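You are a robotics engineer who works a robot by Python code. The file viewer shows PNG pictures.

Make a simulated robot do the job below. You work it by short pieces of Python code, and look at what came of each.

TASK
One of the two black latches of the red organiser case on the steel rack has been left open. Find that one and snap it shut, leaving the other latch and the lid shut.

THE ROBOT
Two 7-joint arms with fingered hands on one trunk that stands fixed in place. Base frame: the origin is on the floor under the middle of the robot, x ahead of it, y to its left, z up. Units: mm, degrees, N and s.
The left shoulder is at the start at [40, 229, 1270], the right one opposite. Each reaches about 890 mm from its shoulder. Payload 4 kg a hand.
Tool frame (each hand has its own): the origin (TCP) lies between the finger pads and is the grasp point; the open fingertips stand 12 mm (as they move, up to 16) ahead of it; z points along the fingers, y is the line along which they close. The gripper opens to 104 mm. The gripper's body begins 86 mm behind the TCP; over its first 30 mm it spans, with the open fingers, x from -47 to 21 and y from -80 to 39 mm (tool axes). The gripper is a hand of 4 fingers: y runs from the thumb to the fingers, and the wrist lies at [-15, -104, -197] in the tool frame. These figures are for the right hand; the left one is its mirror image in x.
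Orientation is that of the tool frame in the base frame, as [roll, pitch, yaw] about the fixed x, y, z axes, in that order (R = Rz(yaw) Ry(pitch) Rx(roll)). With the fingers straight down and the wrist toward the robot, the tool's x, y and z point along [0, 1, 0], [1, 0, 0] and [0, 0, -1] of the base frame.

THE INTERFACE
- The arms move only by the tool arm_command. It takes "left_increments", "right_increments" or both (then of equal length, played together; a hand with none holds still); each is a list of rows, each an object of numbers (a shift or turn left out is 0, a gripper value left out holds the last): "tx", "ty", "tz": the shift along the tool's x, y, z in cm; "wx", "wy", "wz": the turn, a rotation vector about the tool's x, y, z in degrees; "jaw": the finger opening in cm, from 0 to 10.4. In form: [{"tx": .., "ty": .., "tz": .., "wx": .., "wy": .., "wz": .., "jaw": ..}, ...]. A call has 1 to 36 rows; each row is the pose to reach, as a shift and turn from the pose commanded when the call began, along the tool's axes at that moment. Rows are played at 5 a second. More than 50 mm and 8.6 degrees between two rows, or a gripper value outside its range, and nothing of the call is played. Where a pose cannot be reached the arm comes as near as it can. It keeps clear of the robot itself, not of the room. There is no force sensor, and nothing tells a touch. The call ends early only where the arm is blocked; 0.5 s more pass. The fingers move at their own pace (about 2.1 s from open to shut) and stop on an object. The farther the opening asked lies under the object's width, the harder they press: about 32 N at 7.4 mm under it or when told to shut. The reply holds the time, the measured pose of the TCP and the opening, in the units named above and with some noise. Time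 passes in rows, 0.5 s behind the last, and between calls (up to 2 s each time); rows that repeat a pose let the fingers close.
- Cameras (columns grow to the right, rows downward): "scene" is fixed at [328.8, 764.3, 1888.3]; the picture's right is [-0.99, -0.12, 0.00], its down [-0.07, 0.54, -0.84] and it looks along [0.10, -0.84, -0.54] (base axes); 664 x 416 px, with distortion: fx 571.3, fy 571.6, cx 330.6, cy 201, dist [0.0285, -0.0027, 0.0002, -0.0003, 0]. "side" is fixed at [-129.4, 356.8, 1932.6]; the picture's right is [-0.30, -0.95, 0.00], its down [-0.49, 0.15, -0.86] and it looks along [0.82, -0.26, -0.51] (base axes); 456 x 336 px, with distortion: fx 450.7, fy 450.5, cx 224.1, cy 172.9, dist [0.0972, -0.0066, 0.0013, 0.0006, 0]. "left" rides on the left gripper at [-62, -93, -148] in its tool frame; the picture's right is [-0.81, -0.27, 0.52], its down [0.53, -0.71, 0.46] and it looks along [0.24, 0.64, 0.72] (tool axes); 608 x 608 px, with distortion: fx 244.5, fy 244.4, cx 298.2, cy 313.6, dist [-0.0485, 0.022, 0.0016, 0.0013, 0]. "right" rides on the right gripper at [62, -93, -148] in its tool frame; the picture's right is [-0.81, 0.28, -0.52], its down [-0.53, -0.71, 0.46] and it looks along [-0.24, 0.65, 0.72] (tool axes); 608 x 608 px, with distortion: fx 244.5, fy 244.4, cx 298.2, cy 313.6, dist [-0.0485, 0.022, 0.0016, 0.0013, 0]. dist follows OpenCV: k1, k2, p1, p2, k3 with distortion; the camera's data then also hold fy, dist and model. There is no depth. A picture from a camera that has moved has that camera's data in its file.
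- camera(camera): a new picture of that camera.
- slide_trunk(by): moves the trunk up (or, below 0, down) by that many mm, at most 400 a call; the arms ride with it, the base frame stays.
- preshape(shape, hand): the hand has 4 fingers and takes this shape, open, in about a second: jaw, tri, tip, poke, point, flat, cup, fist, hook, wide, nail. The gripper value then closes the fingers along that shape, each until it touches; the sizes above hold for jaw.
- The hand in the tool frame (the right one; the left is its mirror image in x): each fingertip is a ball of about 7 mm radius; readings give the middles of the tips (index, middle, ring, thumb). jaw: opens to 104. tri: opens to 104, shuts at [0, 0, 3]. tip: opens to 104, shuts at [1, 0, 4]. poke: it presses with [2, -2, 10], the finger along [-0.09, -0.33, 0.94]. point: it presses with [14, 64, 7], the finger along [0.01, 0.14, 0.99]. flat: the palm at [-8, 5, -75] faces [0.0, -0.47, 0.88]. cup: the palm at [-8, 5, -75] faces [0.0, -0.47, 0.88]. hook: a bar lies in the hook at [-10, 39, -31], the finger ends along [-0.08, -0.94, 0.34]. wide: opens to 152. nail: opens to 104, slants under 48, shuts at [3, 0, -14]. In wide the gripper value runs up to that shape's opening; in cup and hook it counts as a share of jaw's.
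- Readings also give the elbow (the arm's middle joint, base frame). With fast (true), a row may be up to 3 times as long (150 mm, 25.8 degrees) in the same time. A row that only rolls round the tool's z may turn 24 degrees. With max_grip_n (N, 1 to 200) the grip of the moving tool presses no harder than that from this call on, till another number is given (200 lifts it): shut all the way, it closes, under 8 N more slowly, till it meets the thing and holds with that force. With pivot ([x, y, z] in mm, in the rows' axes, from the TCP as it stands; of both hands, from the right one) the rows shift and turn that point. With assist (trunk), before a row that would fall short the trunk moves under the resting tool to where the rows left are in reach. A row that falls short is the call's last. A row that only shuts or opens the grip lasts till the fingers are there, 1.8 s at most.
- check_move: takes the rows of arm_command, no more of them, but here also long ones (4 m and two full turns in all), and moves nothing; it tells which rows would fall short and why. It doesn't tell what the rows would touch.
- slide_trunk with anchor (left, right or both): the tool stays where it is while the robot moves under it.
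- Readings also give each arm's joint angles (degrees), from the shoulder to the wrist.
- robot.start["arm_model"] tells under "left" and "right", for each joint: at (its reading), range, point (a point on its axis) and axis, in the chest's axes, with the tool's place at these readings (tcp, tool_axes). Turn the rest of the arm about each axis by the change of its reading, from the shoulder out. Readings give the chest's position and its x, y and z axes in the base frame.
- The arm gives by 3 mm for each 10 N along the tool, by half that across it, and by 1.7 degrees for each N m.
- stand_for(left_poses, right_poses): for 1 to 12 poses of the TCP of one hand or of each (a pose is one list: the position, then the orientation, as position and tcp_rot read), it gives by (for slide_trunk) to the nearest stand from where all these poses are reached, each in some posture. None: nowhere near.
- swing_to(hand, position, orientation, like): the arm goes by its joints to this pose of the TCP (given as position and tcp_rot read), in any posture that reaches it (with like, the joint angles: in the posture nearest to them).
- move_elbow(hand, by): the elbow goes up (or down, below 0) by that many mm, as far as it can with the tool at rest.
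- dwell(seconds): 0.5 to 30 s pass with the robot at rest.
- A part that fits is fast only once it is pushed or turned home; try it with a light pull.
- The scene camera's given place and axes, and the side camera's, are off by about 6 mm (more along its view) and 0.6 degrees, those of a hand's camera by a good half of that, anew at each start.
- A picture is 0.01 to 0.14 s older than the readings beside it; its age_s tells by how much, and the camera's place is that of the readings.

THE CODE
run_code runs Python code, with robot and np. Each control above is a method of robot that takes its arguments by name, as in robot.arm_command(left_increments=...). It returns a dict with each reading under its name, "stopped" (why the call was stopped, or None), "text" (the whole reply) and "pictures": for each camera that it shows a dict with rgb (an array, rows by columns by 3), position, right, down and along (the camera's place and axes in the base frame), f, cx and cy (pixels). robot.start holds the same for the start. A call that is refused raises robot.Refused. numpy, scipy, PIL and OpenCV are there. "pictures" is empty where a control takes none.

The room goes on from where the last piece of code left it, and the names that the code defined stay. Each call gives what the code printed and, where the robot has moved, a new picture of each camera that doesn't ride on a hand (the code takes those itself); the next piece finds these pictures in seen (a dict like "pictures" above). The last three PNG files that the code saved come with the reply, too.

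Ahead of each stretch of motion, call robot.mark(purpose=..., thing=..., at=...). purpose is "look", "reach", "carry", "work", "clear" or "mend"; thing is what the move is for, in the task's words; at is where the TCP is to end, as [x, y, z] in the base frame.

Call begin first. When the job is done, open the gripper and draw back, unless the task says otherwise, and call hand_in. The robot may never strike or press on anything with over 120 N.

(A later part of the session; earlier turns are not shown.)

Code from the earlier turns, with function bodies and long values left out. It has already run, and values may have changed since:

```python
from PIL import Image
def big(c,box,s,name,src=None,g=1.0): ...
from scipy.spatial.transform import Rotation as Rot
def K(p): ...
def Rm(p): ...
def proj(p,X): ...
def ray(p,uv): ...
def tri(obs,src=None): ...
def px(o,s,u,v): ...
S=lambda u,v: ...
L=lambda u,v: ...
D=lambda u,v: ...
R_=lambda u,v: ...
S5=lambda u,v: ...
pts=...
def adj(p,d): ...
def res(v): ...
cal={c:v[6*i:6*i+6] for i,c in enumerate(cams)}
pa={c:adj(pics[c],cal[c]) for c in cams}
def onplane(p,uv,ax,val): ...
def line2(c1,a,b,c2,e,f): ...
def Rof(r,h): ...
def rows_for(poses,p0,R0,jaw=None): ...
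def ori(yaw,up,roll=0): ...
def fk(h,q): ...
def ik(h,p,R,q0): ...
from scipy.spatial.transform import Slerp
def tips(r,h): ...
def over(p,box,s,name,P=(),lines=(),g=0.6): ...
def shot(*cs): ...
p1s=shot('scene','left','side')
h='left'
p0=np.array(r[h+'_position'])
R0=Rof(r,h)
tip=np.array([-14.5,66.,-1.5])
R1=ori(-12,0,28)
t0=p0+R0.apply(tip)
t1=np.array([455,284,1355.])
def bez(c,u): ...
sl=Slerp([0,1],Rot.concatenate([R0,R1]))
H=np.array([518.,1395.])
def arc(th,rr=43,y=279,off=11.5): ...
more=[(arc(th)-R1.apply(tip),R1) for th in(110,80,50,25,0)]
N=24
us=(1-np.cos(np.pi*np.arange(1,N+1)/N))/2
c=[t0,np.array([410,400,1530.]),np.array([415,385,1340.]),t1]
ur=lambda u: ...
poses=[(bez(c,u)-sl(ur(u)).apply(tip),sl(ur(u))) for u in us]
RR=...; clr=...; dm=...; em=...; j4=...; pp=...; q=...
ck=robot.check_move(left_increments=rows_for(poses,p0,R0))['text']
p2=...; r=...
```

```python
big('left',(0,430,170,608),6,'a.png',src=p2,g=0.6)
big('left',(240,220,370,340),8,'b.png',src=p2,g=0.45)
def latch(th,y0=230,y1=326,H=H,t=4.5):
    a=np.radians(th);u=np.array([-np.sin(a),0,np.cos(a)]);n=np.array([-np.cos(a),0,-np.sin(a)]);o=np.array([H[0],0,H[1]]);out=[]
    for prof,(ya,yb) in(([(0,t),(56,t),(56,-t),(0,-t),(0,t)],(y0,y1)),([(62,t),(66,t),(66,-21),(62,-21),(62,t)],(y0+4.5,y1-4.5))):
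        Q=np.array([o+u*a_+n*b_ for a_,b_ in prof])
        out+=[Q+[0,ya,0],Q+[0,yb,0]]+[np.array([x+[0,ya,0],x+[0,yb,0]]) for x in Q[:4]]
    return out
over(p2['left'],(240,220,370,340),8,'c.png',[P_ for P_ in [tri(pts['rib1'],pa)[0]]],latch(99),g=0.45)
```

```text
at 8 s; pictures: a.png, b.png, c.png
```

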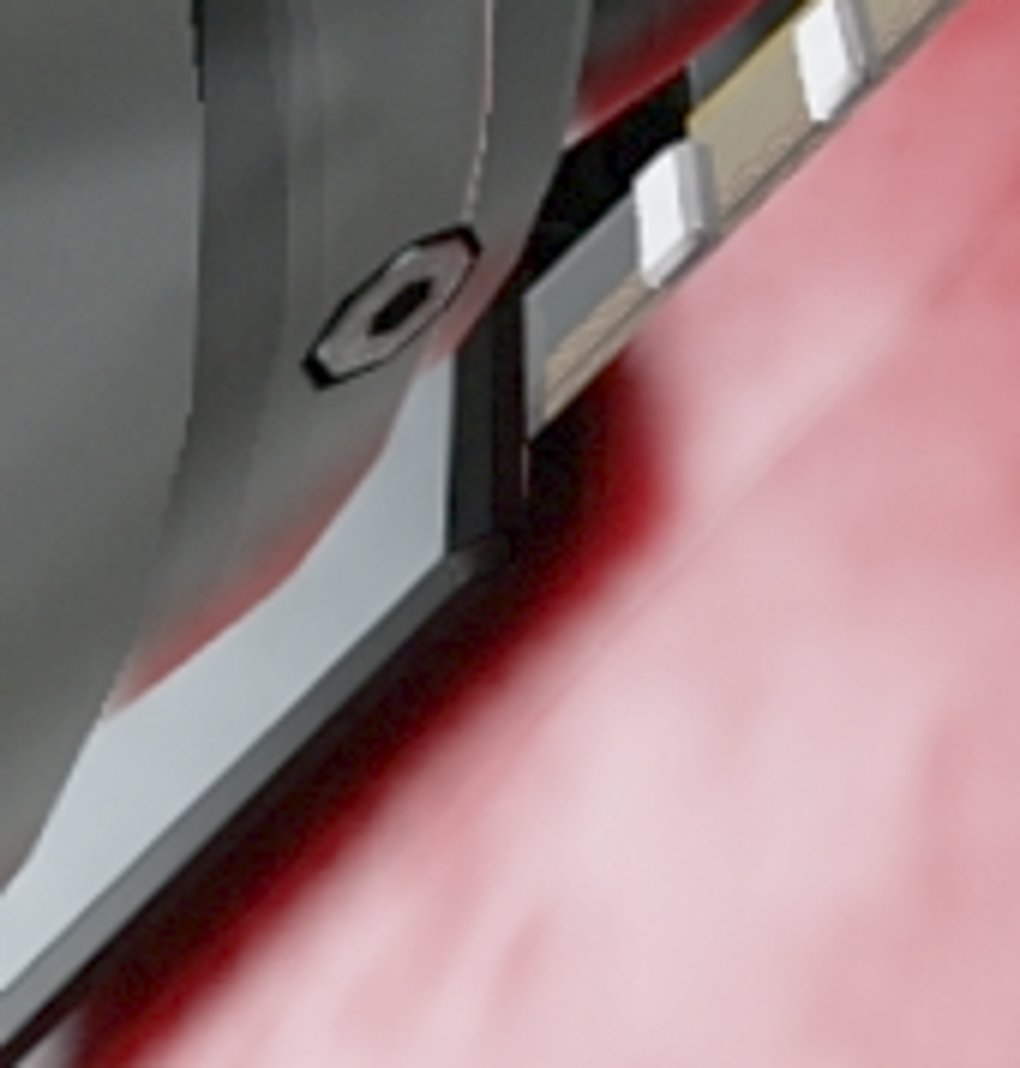

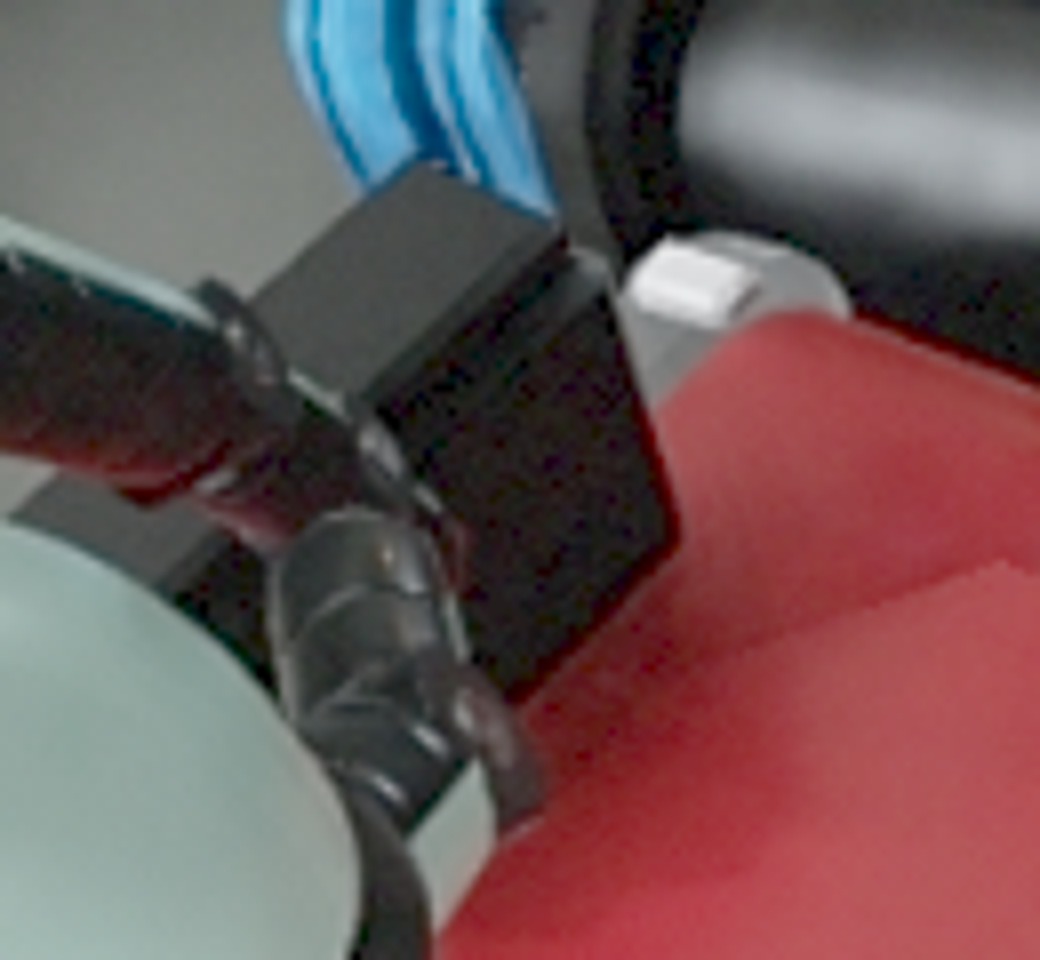

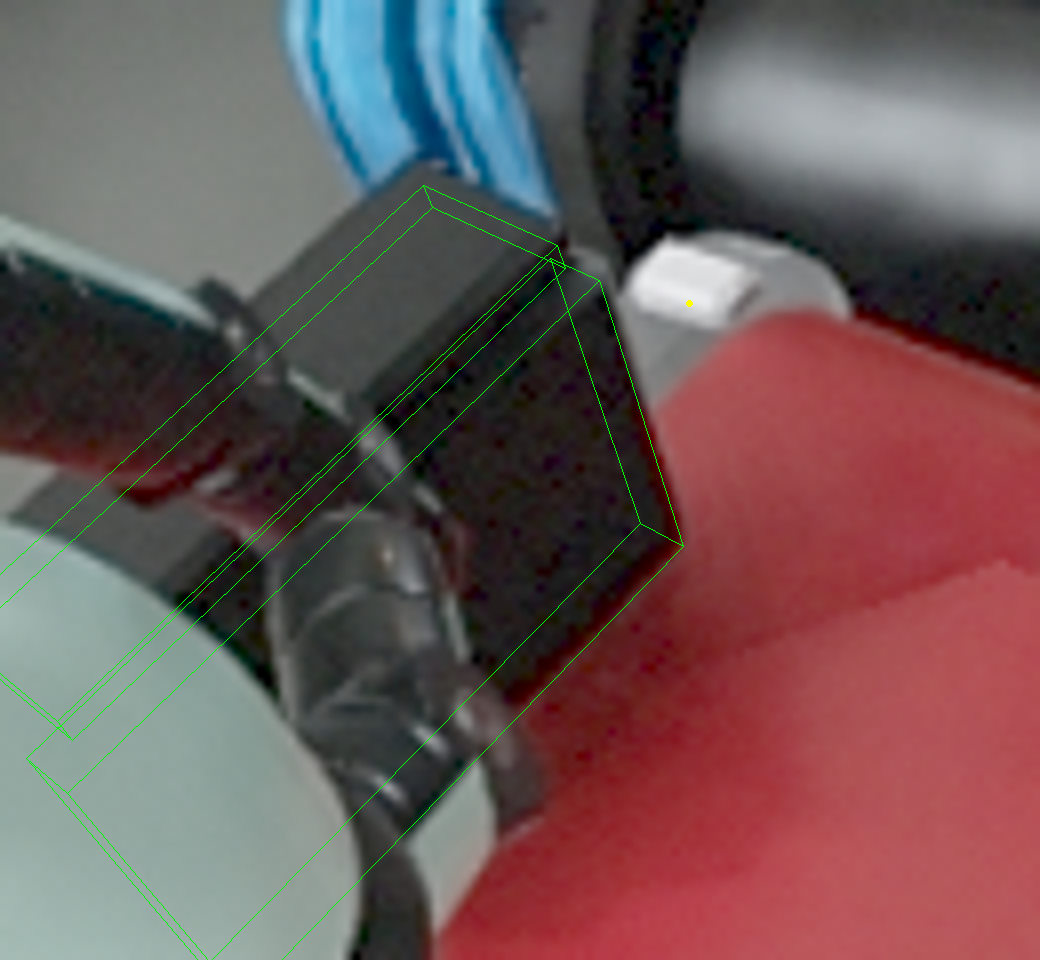

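```python
pc,Rc=poses[-1]
tip=np.array([-14.,62.,-0.4])
path=[np.array([462,285,1356.]),np.array([472,283,1362.]),np.array([477,281,1372.])]+[arc(th,y=280) for th in(89,74,59,45,33,23,15,9,4,0)]
path+= [path[-1]+[2.5,0,0]]
poses2=[(t-Rc.apply(tip),Rc) for t in path]
print(np.array(path))
rows=rows_for(poses2,pc,Rc)
ck=robot.check_move(left_increments=rows)['text'];print(ck)
if 'every row is in reach' in ck:
    robot.mark(purpose='work',thing='open black latch of the red organiser case',at=poses2[-1][0].round().tolist())
    r=robot.arm_command(left_increments=rows);print(r['text'],r['stopped'])
    print(tips(r,'left'),'cmd',poses2[-1][0])
    p3=shot('scene','left','side','right')
    over(p3['scene'],(170,240,310,380),8,'a.png',tips(r,'left')[:1],latch(0),g=0.5)
    over(p3['right'],(0,160,200,360),6,'b.png',tips(r,'left')[:1],g=0.5)
    over(p3['side'],(90,180,240,310),8,'c.png',tips(r,'left')[:1],g=0.5)
```

```text
[[ 462.   285.  1356. ]
 [ 472.   283.  1362. ]
 [ 477.   281.  1372. ]
 [ 474.8  280.  1384.3]
 [ 473.5  280.  1395.8]
 [ 475.2  280.  1407.3]
 [ 479.5  280.  1417.3]
 [ 484.9  280.  1424.8]
 [ 490.6  280.  1430.1]
 [ 495.8  280.  1433.6]
 [ 499.9  280.  1435.7]
 [ 503.5  280.  1437.1]
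 [ 506.5  280.  1438. ]
 [ 509.   280.  1438. ]]
every row is in reach
left fingertips at the last pose, as now bent (base frame): [[508.0, 280.0, 1440.0], [462.0, 345.0, 1389.0], [461.0, 360.0, 1394.0], [484.0, 296.0, 1410.0]]
clock: 10.7
left_position: [515.5, 321.1, 1391.7]
left_tcp_rot: [89.6, -28.3, 78.3]
left_gripper_width: 96.0
left_shape: point
left_fingertips: [[-14.0, 63.4, 0.1], [10.7, -7.8, -58.3], [25.0, -10.3, -61.4], [-18.3, 31.2, -26.5]]
left_joint angles: [29.8, 22.7, 27.9, 128.7, 77.2, -49.1, -50.7]
left_elbow: [219.5, 374.8, 1010.7]
right_position: [450.6, 35.0, 1540.7]
right_tcp_rot: [179.9, 0.0, 89.7]
right_gripper_width: 103.6
right_shape: jaw
right_fingertips: [[5.4, 58.0, 2.5], [-11.4, 59.7, 3.5], [-28.0, 58.4, 0.0], [-0.5, -59.1, 1.7]]
right_joint angles: [148.0, 3.9, -88.1, 59.1, -74.2, 103.0, -122.5]
right_elbow: [224.1, -219.9, 1561.4]
left joints allow a turn about the tool's z of: [210.0, -160.0]
trunk travel left (down, up): [-475.0, 32.0]
chest position: [17.0, 0.5, 1270.8]
chest axes: [[0.9999, 0.0001, -0.0126], [-0.0001, 1.0, -0.0002], [0.0126, 0.0002, 0.9999]] None
[[ 506.6  279.7 1440.9]
 [ 461.2  345.9 1389.5]
 [ 460.9  360.1 1394.1]
 [ 483.1  296.3 1410.3]] cmd [ 518.   320.5 1389.8]
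at 11 s; pictures: scene, side, a.png, b.png, c.png
```

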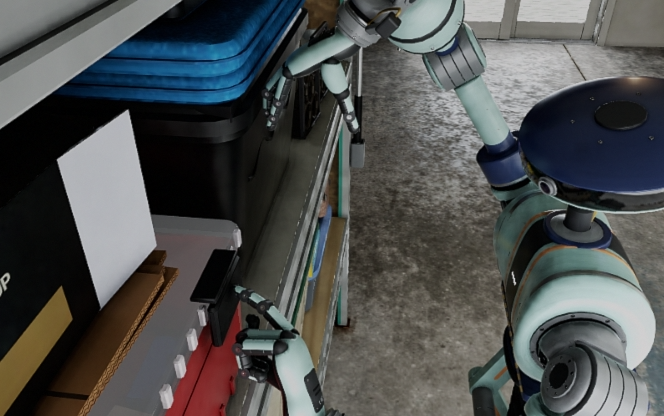

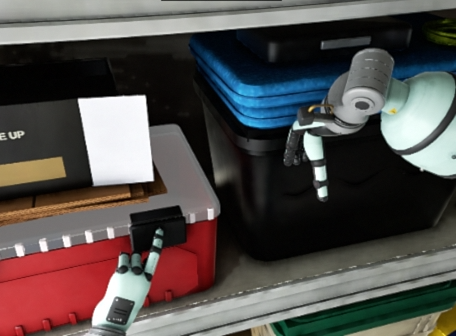

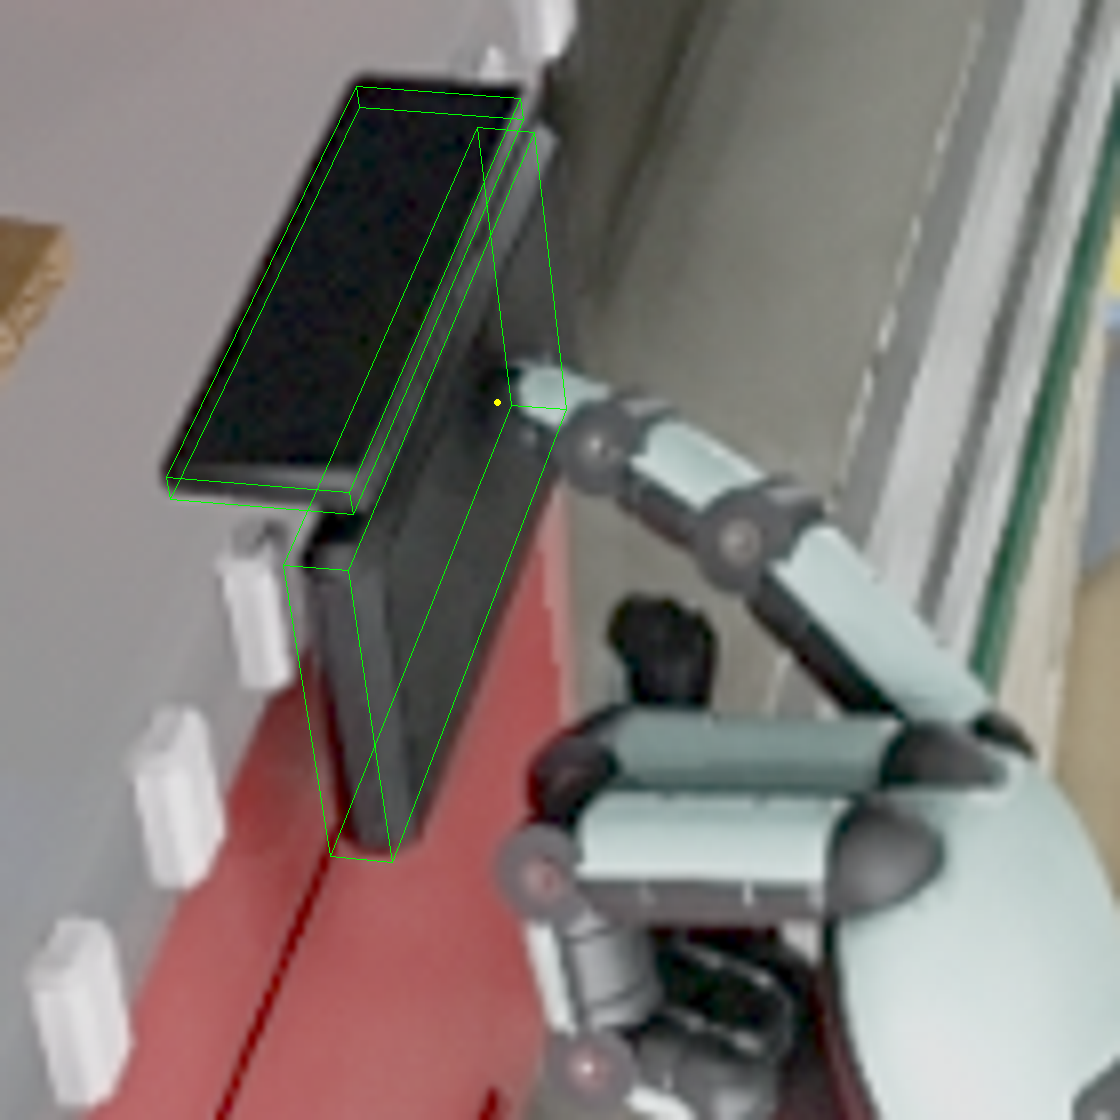

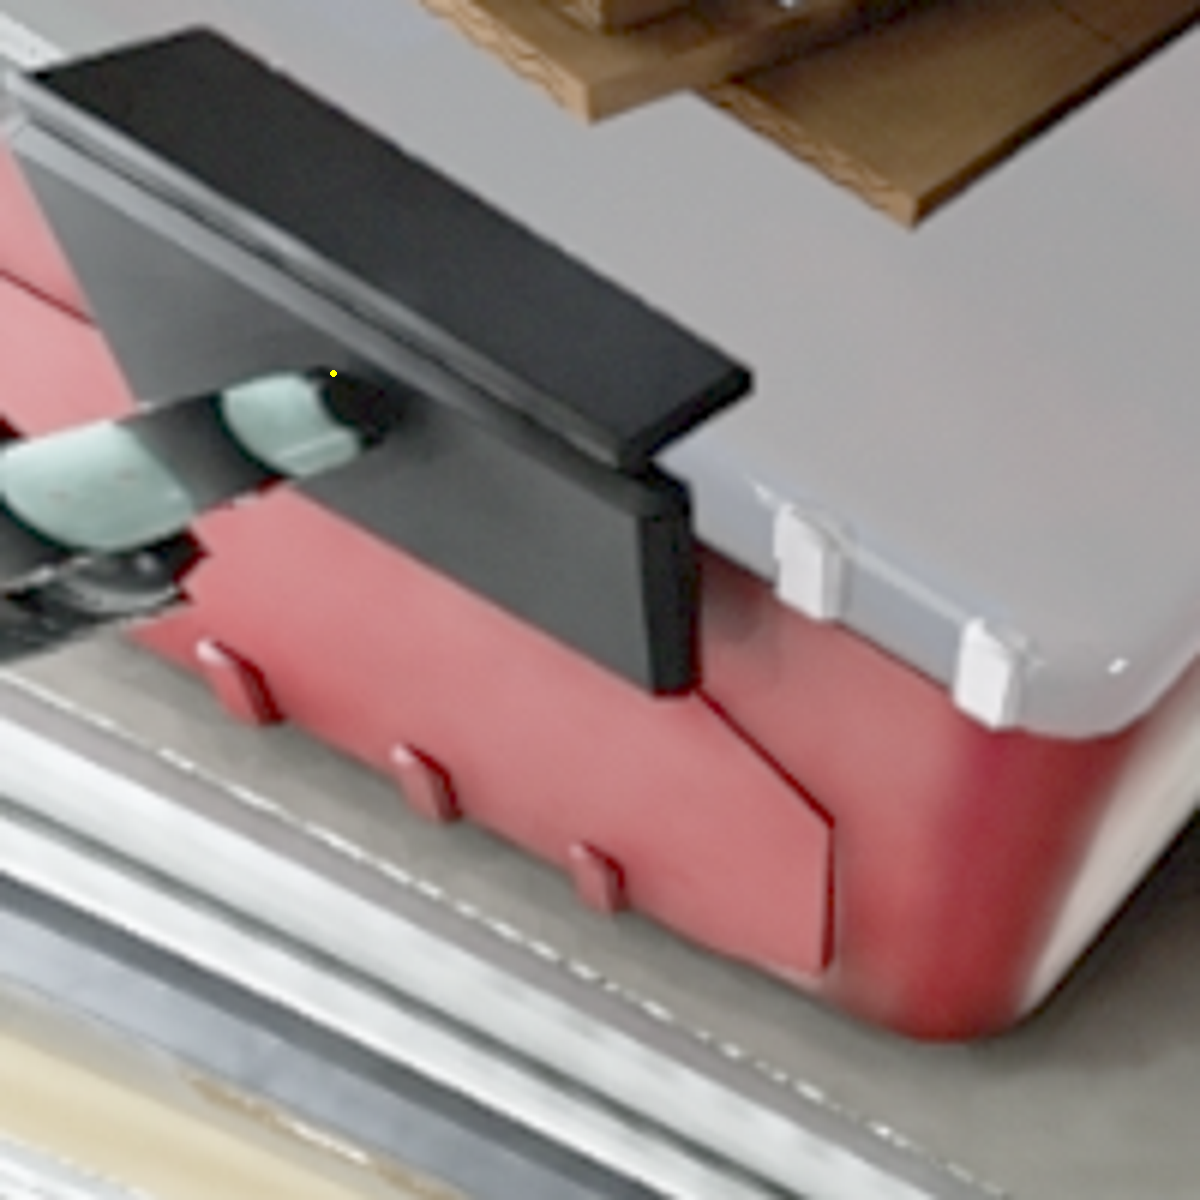

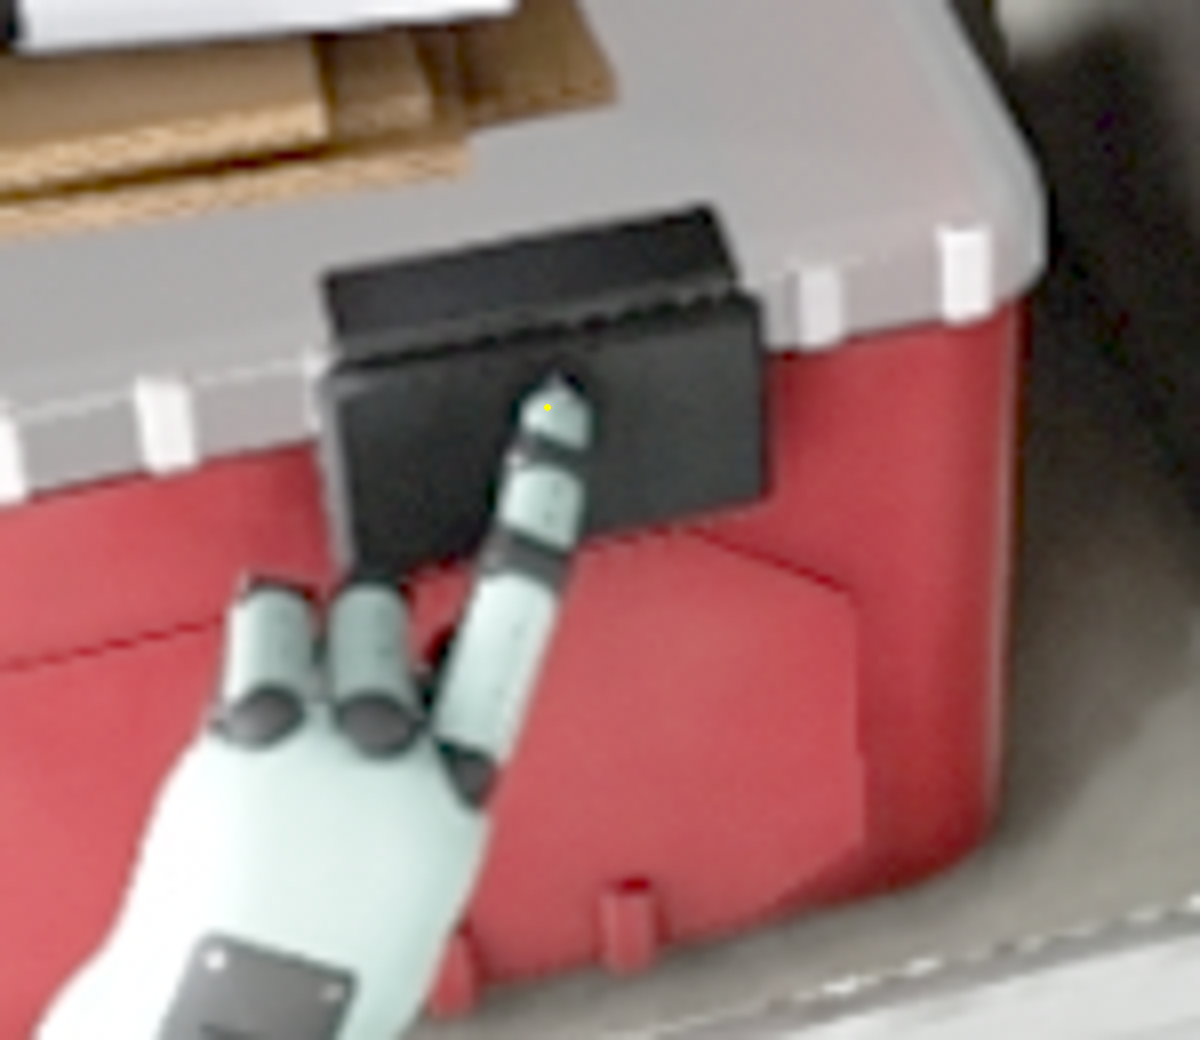

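```python
def ang(p,a,b):
    n=np.cross(ray(p,a),ray(p,b));d=np.cross(n,[0,1,0]);d*=np.sign(d[2]);return round(float(np.degrees(np.arctan2(-d[0],d[2]))),1)
o=(0,430);print('other latch',ang(p2['left'],px(o,6,452,360),px(o,6,446,545)),ang(p2['left'],px(o,6,524,300),px(o,6,527,500)))
o=(0,160);print('this, right cam',ang(p3['right'],px(o,6,639,520),px(o,6,651,688)),ang(p3['right'],px(o,6,14,150),px(o,6,135,400)))
big('scene',(185,240,255,360),10,'a.png',src=p3,g=0.45)
big('left',(0,0,608,608),2,'b.png',src=p3,g=0.6)
big('left',(230,230,380,380),8,'c.png',src=p3,g=0.5)
```

```text
other latch 0.5 0.4
this, right cam -0.8 -0.2
at 11 s; pictures: a.png, b.png, c.png
```

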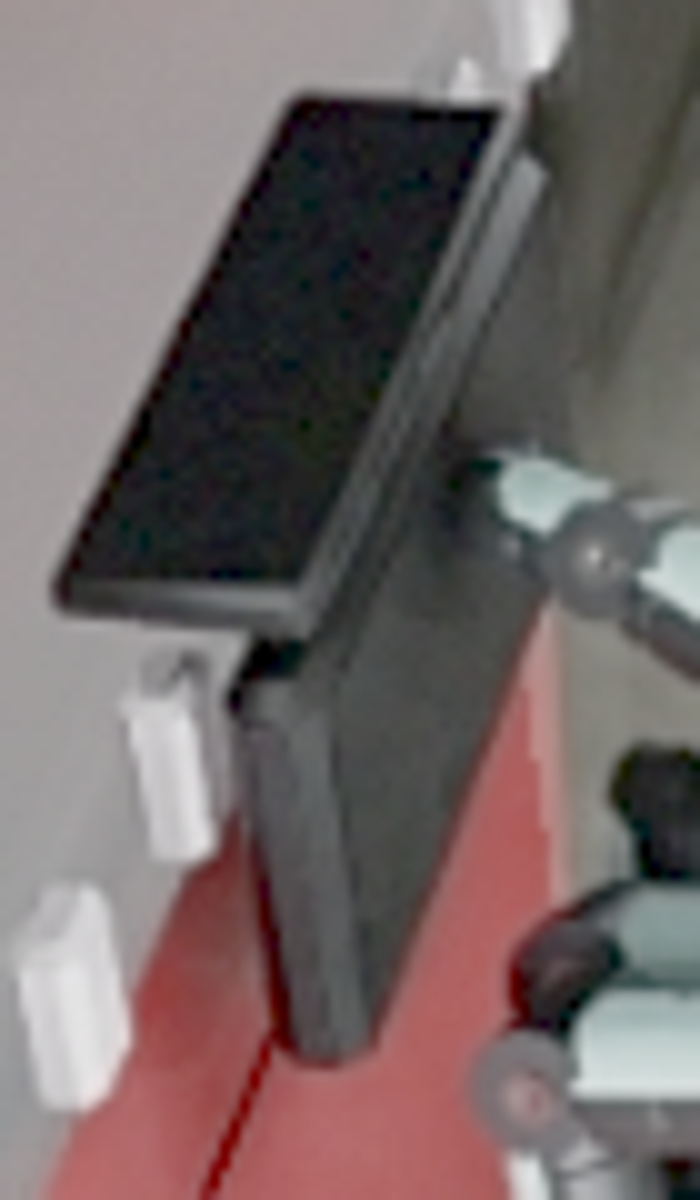

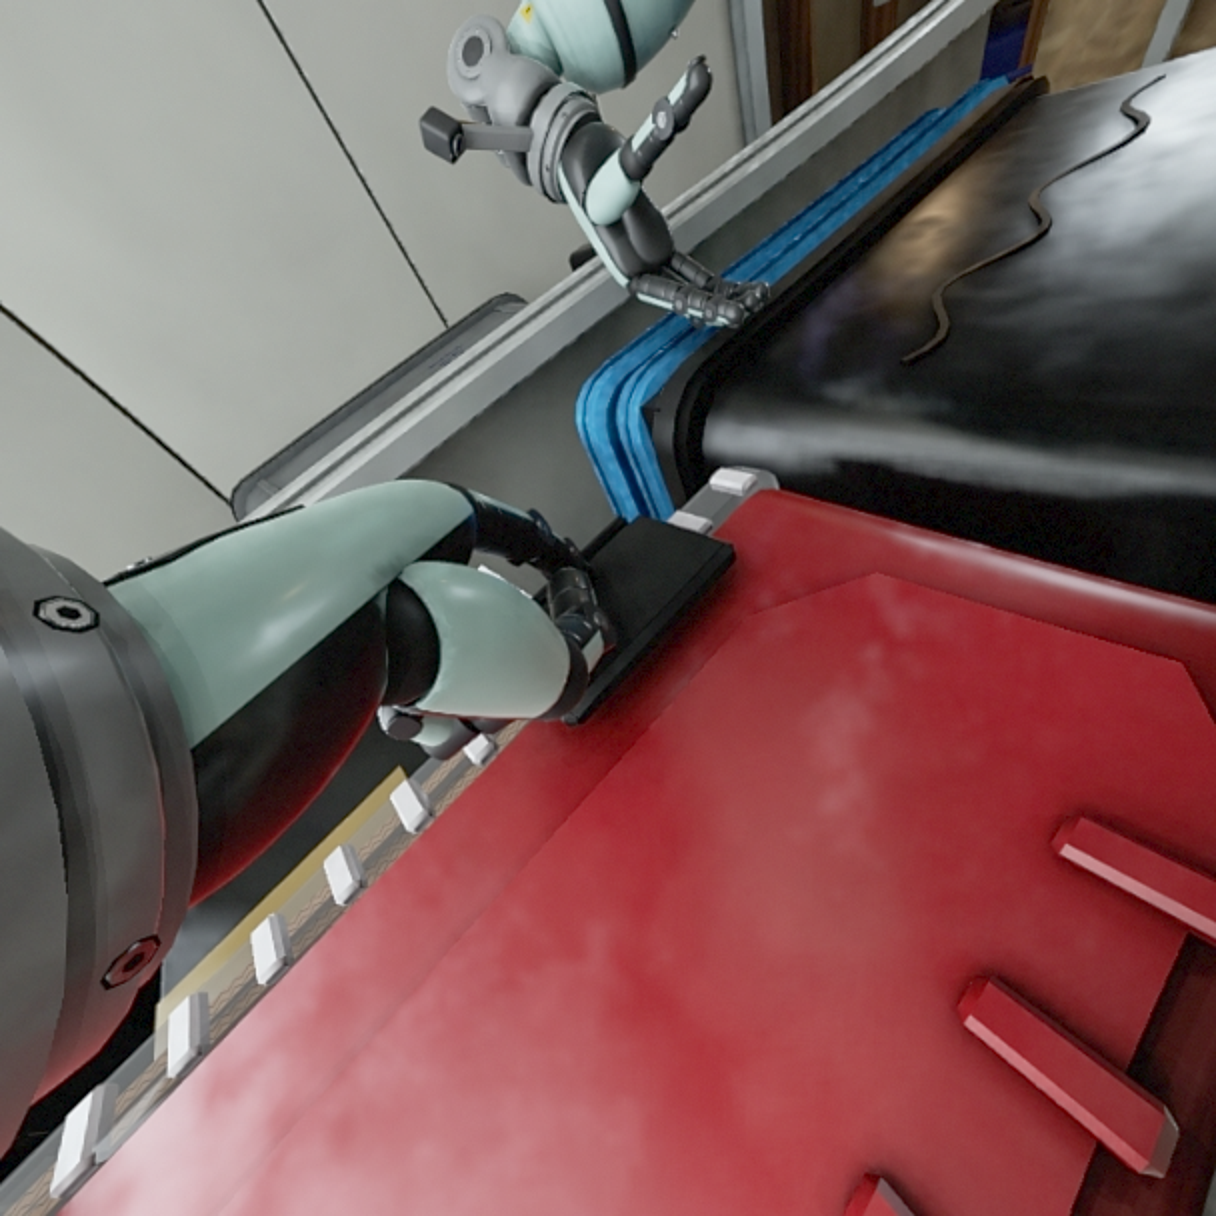

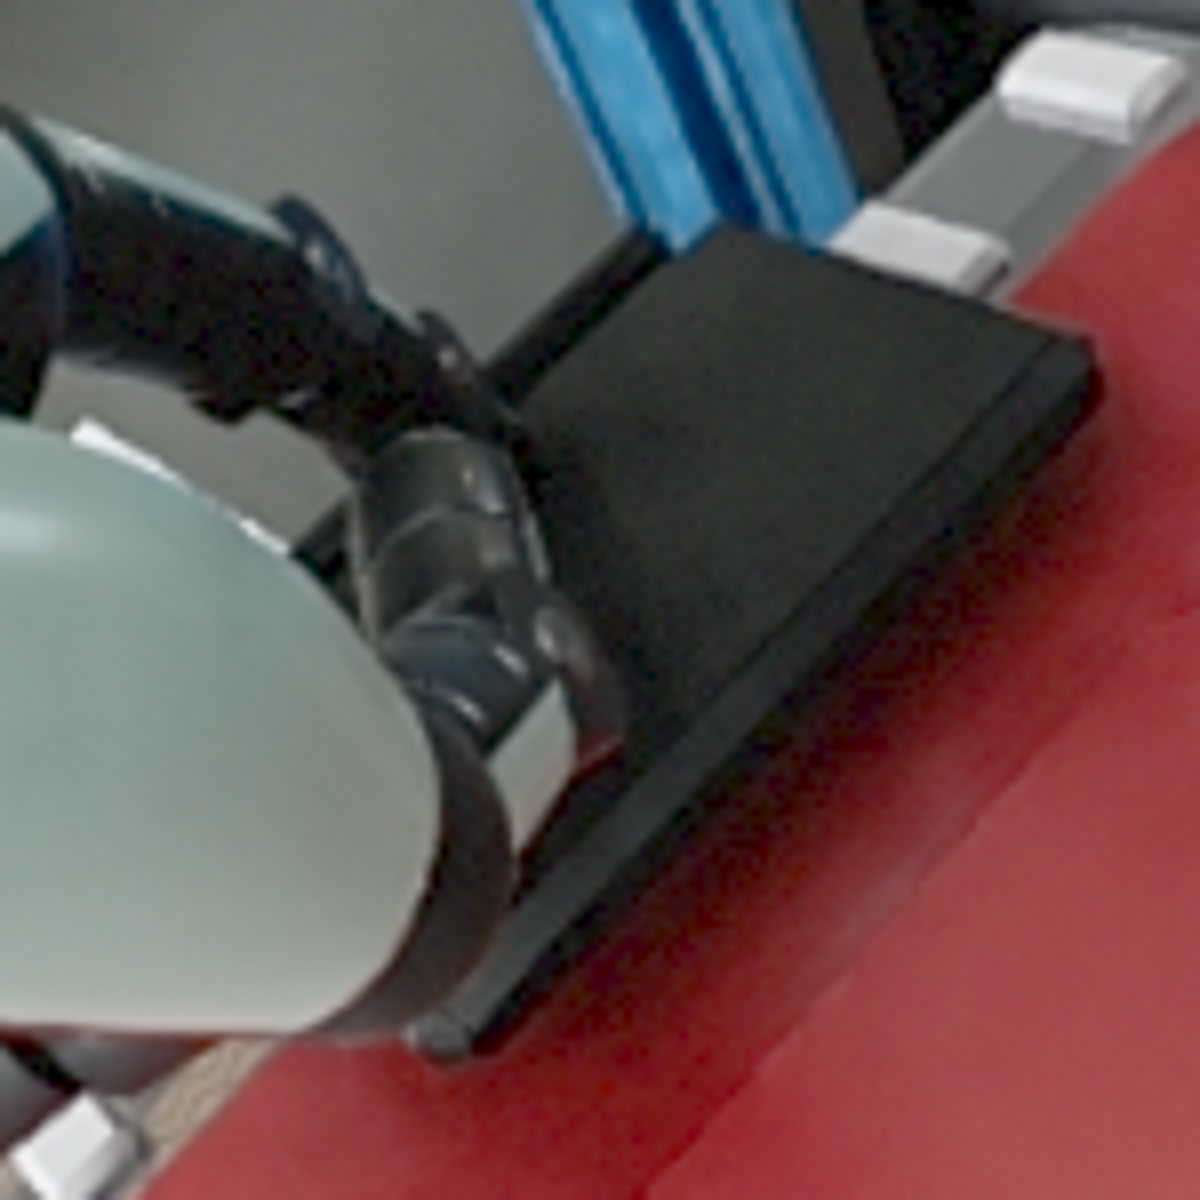

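```python
pc,Rc=poses2[-1]
N=8
us=(1-np.cos(np.pi*np.arange(1,N+1)/N))/2
poses3=[(pc+np.array([-115*u,70*u**1.5,0]),Rc) for u in us]
rows=rows_for(poses3,pc,Rc)
ck=robot.check_move(left_increments=rows)['text'];print(ck)
if 'every row is in reach' in ck:
    robot.mark(purpose='clear',thing='black latch of the red organiser case',at=poses3[-1][0].round().tolist())
    r=robot.arm_command(left_increments=rows);print(r['text'],r['stopped'])
    p4=shot('scene','left','side','right')
    a=Image.new('RGB',(1400,1200))
    for i,pp in enumerate((p3,p4)):
        a.paste(Image.fromarray(((pp['scene']['rgb']/255.)**.45*255).astype(np.uint8)).crop((185,240,255,360)).resize((700,1200),Image.BICUBIC),(700*i,0))
    a.save('a.png')
    big('left',(0,0,608,608),2,'b.png',src=p4,g=0.6)
    big('right',(0,160,200,360),6,'c.png',src=p4,g=0.5)
```

```text
every row is in reach
left fingertips at the last pose, as now bent (base frame): [[393.0, 349.0, 1440.0], [347.0, 415.0, 1389.0], [346.0, 429.0, 1394.0], [369.0, 366.0, 1410.0]]
clock: 12.7
left_position: [402.4, 390.8, 1390.3]
left_tcp_rot: [89.8, -28.3, 78.4]
left_gripper_width: 96.0
left_shape: point
left_fingertips: [[-14.0, 63.4, 0.1], [10.7, -7.8, -58.3], [25.0, -10.3, -61.4], [-18.3, 31.2, -26.5]]
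left_joint angles: [21.0, 28.6, 52.8, 134.5, 96.2, -58.6, -46.9]
left_elbow: [160.6, 415.3, 1005.0]
right_position: [452.4, 35.7, 1539.7]
right_tcp_rot: [-180.0, 0.0, 89.7]
right_gripper_width: 103.6
right_shape: jaw
right_fingertips: [[5.4, 58.0, 2.5], [-11.4, 59.7, 3.5], [-28.0, 58.4, 0.0], [-0.5, -59.1, 1.7]]
right_joint angles: [148.0, 3.8, -88.1, 58.8, -74.2, 103.1, -122.7]
right_elbow: [220.2, -220.8, 1564.6]
left joints allow a turn about the tool's z of: [190.0, -30.0]
trunk travel left (down, up): [-475.0, 32.0]
chest position: [17.1, 0.3, 1268.4]
chest axes: [[0.9999, 0.0001, -0.0133], [-0.0001, 1.0, 0.0], [0.0133, 0.0, 0.9999]] None
at 13 s; pictures: scene, side, a.png, b.png, c.png
```

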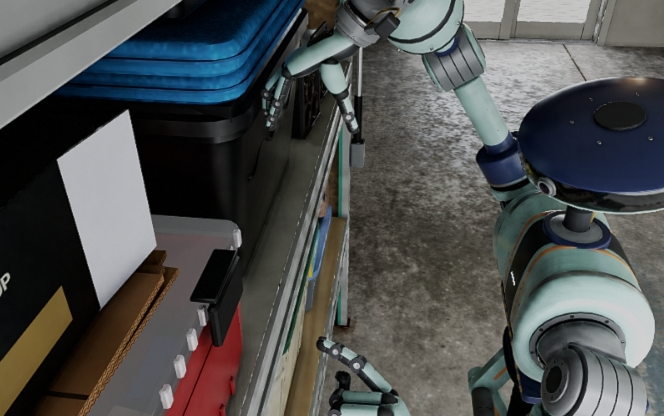

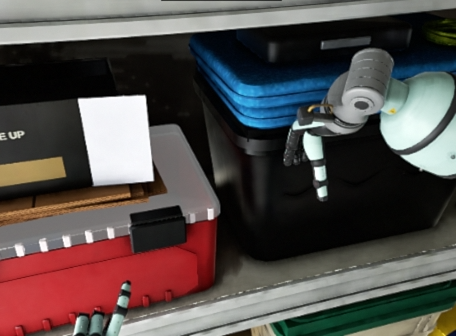

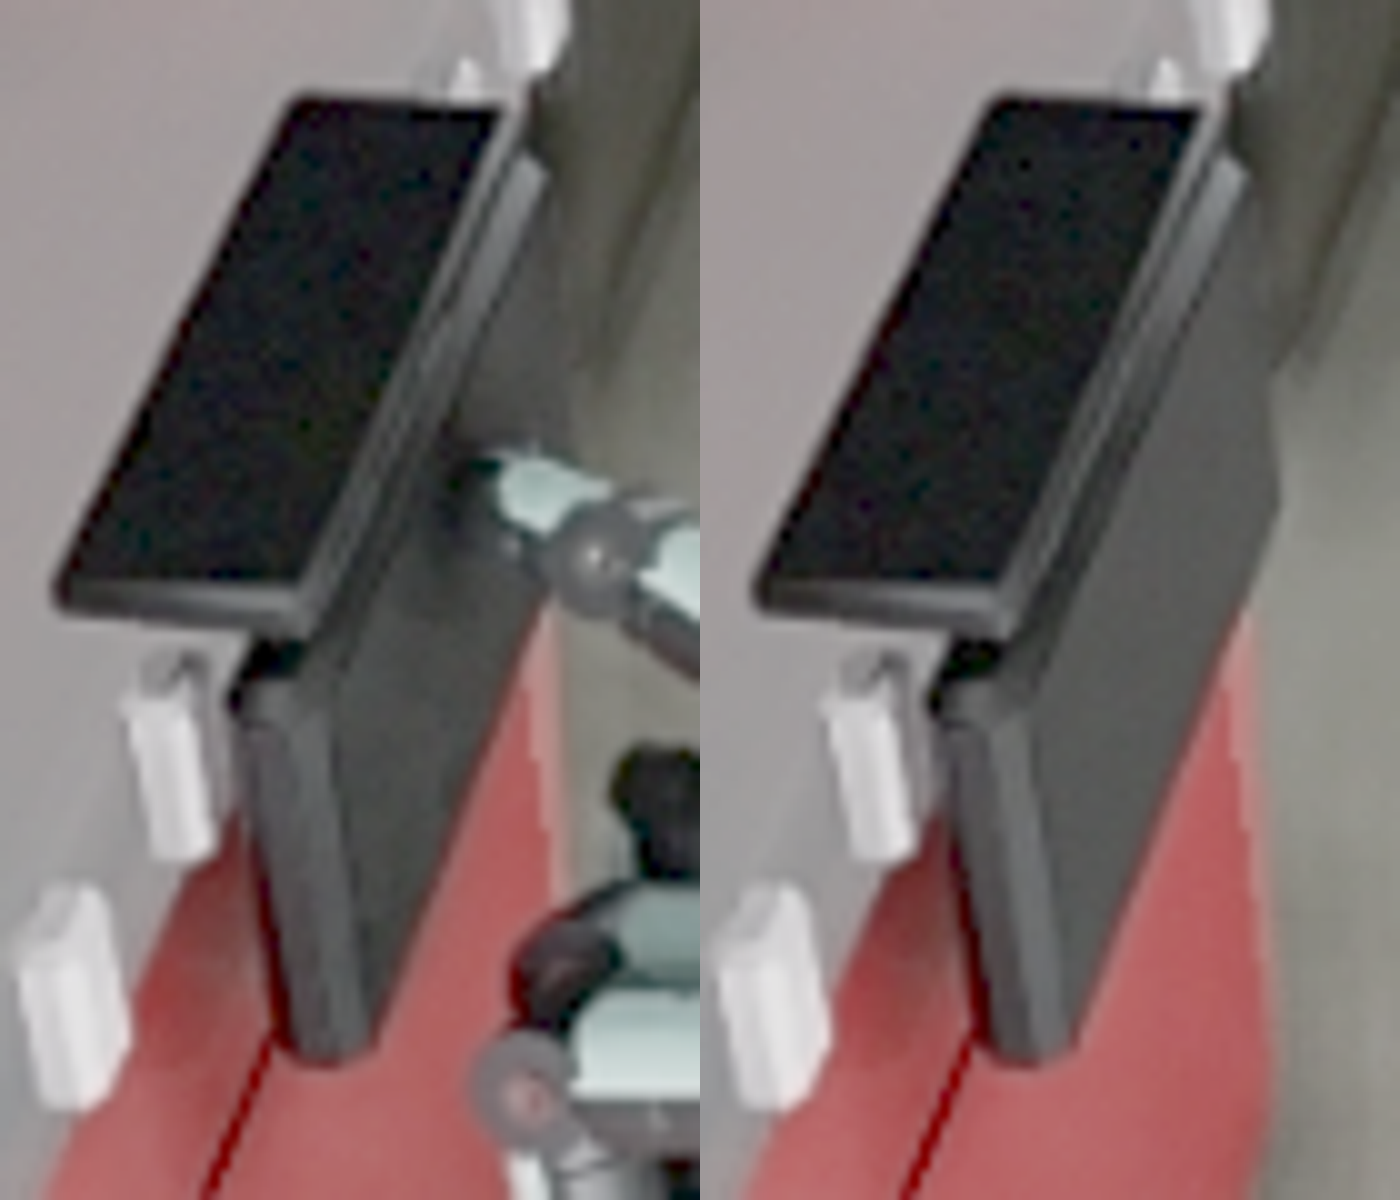

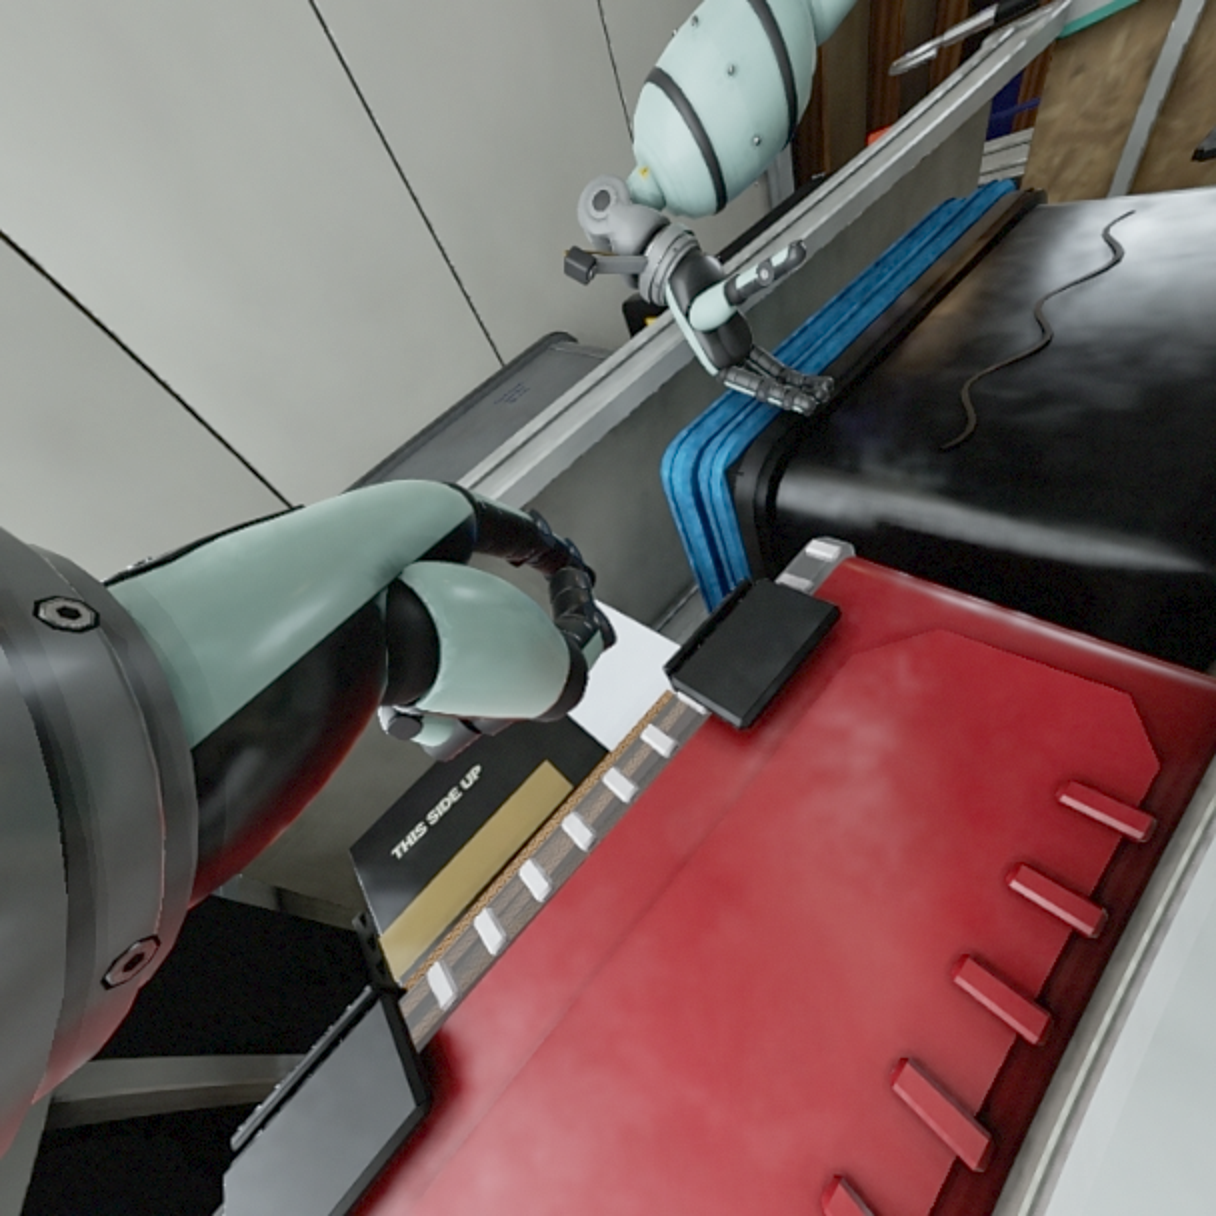

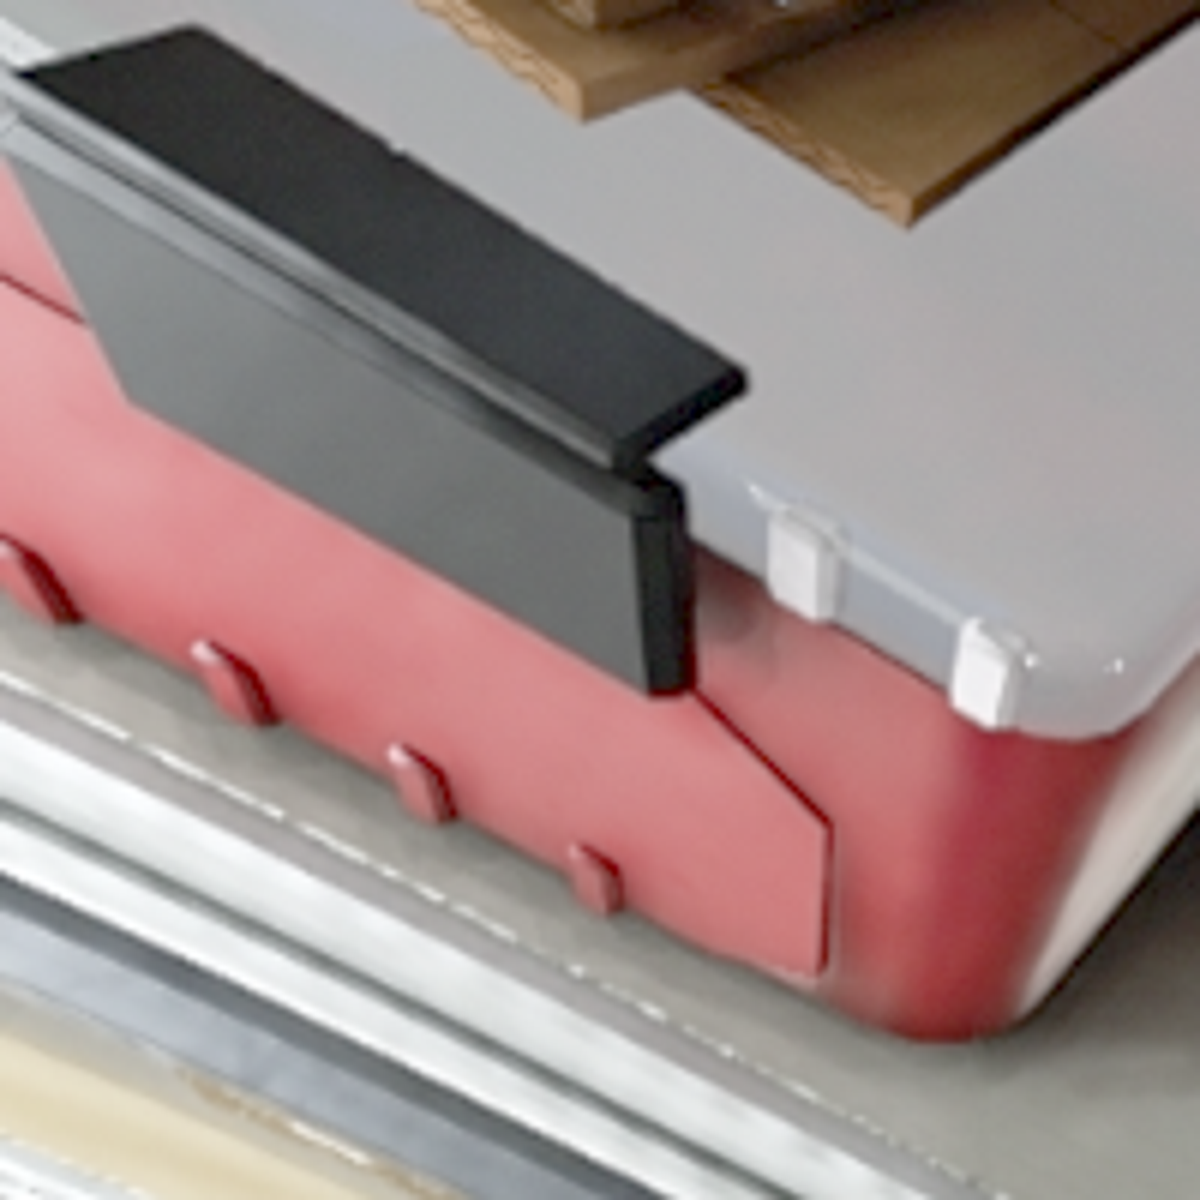

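```python
pl=adj(p4['left'],np.zeros(6))
Hs=np.array([515.5,1395.])
over(pl,(315,270,445,385),8,'a.png',[],latch(0,H=Hs),g=0.5)
o=(0,430);X=onplane(p2['left'],px(o,6,446,552),2,1396);print(X)
ya=X[1]-2
over(pl,(90,470,240,608),7,'b.png',[],latch(0,ya,ya+96,H=Hs),g=0.5)
```

```text
[ 500.9  559.6 1396. ]
at 13 s; pictures: a.png, b.png
```

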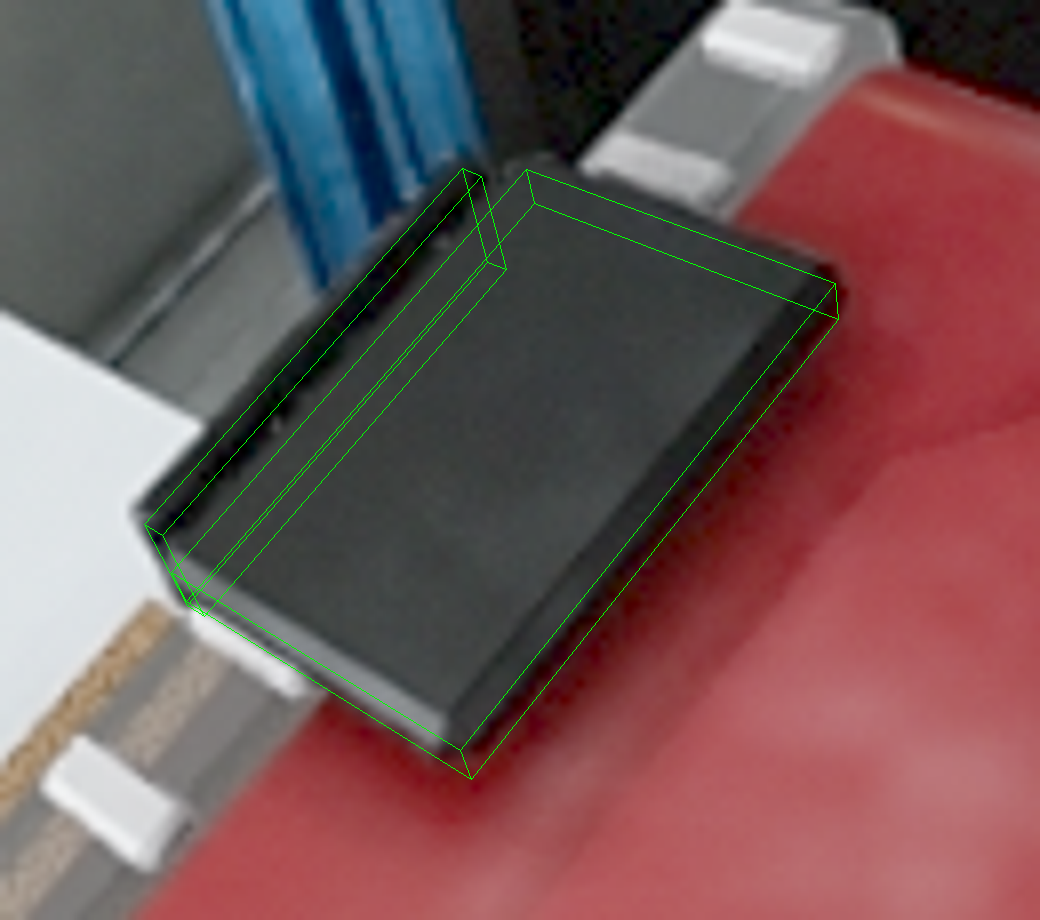

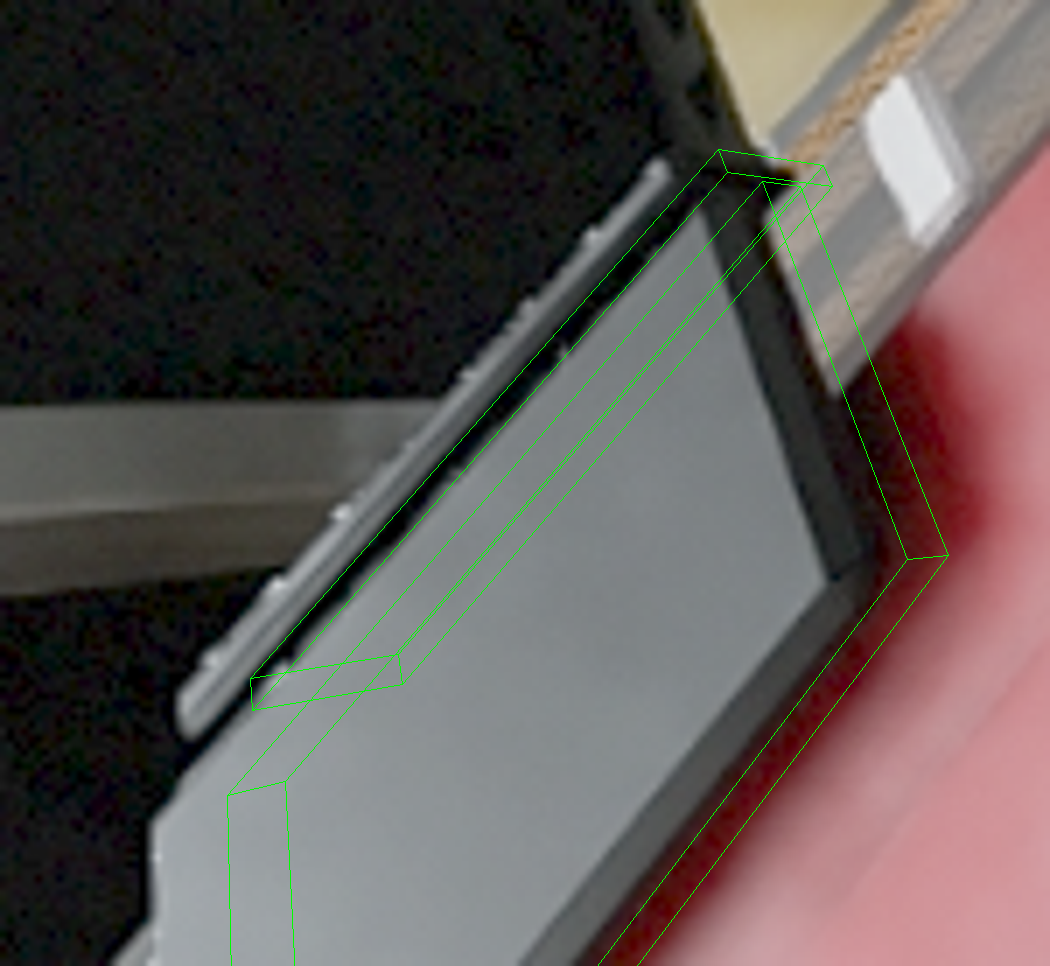

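Request:
hand_in()

```text
Handed in.
```

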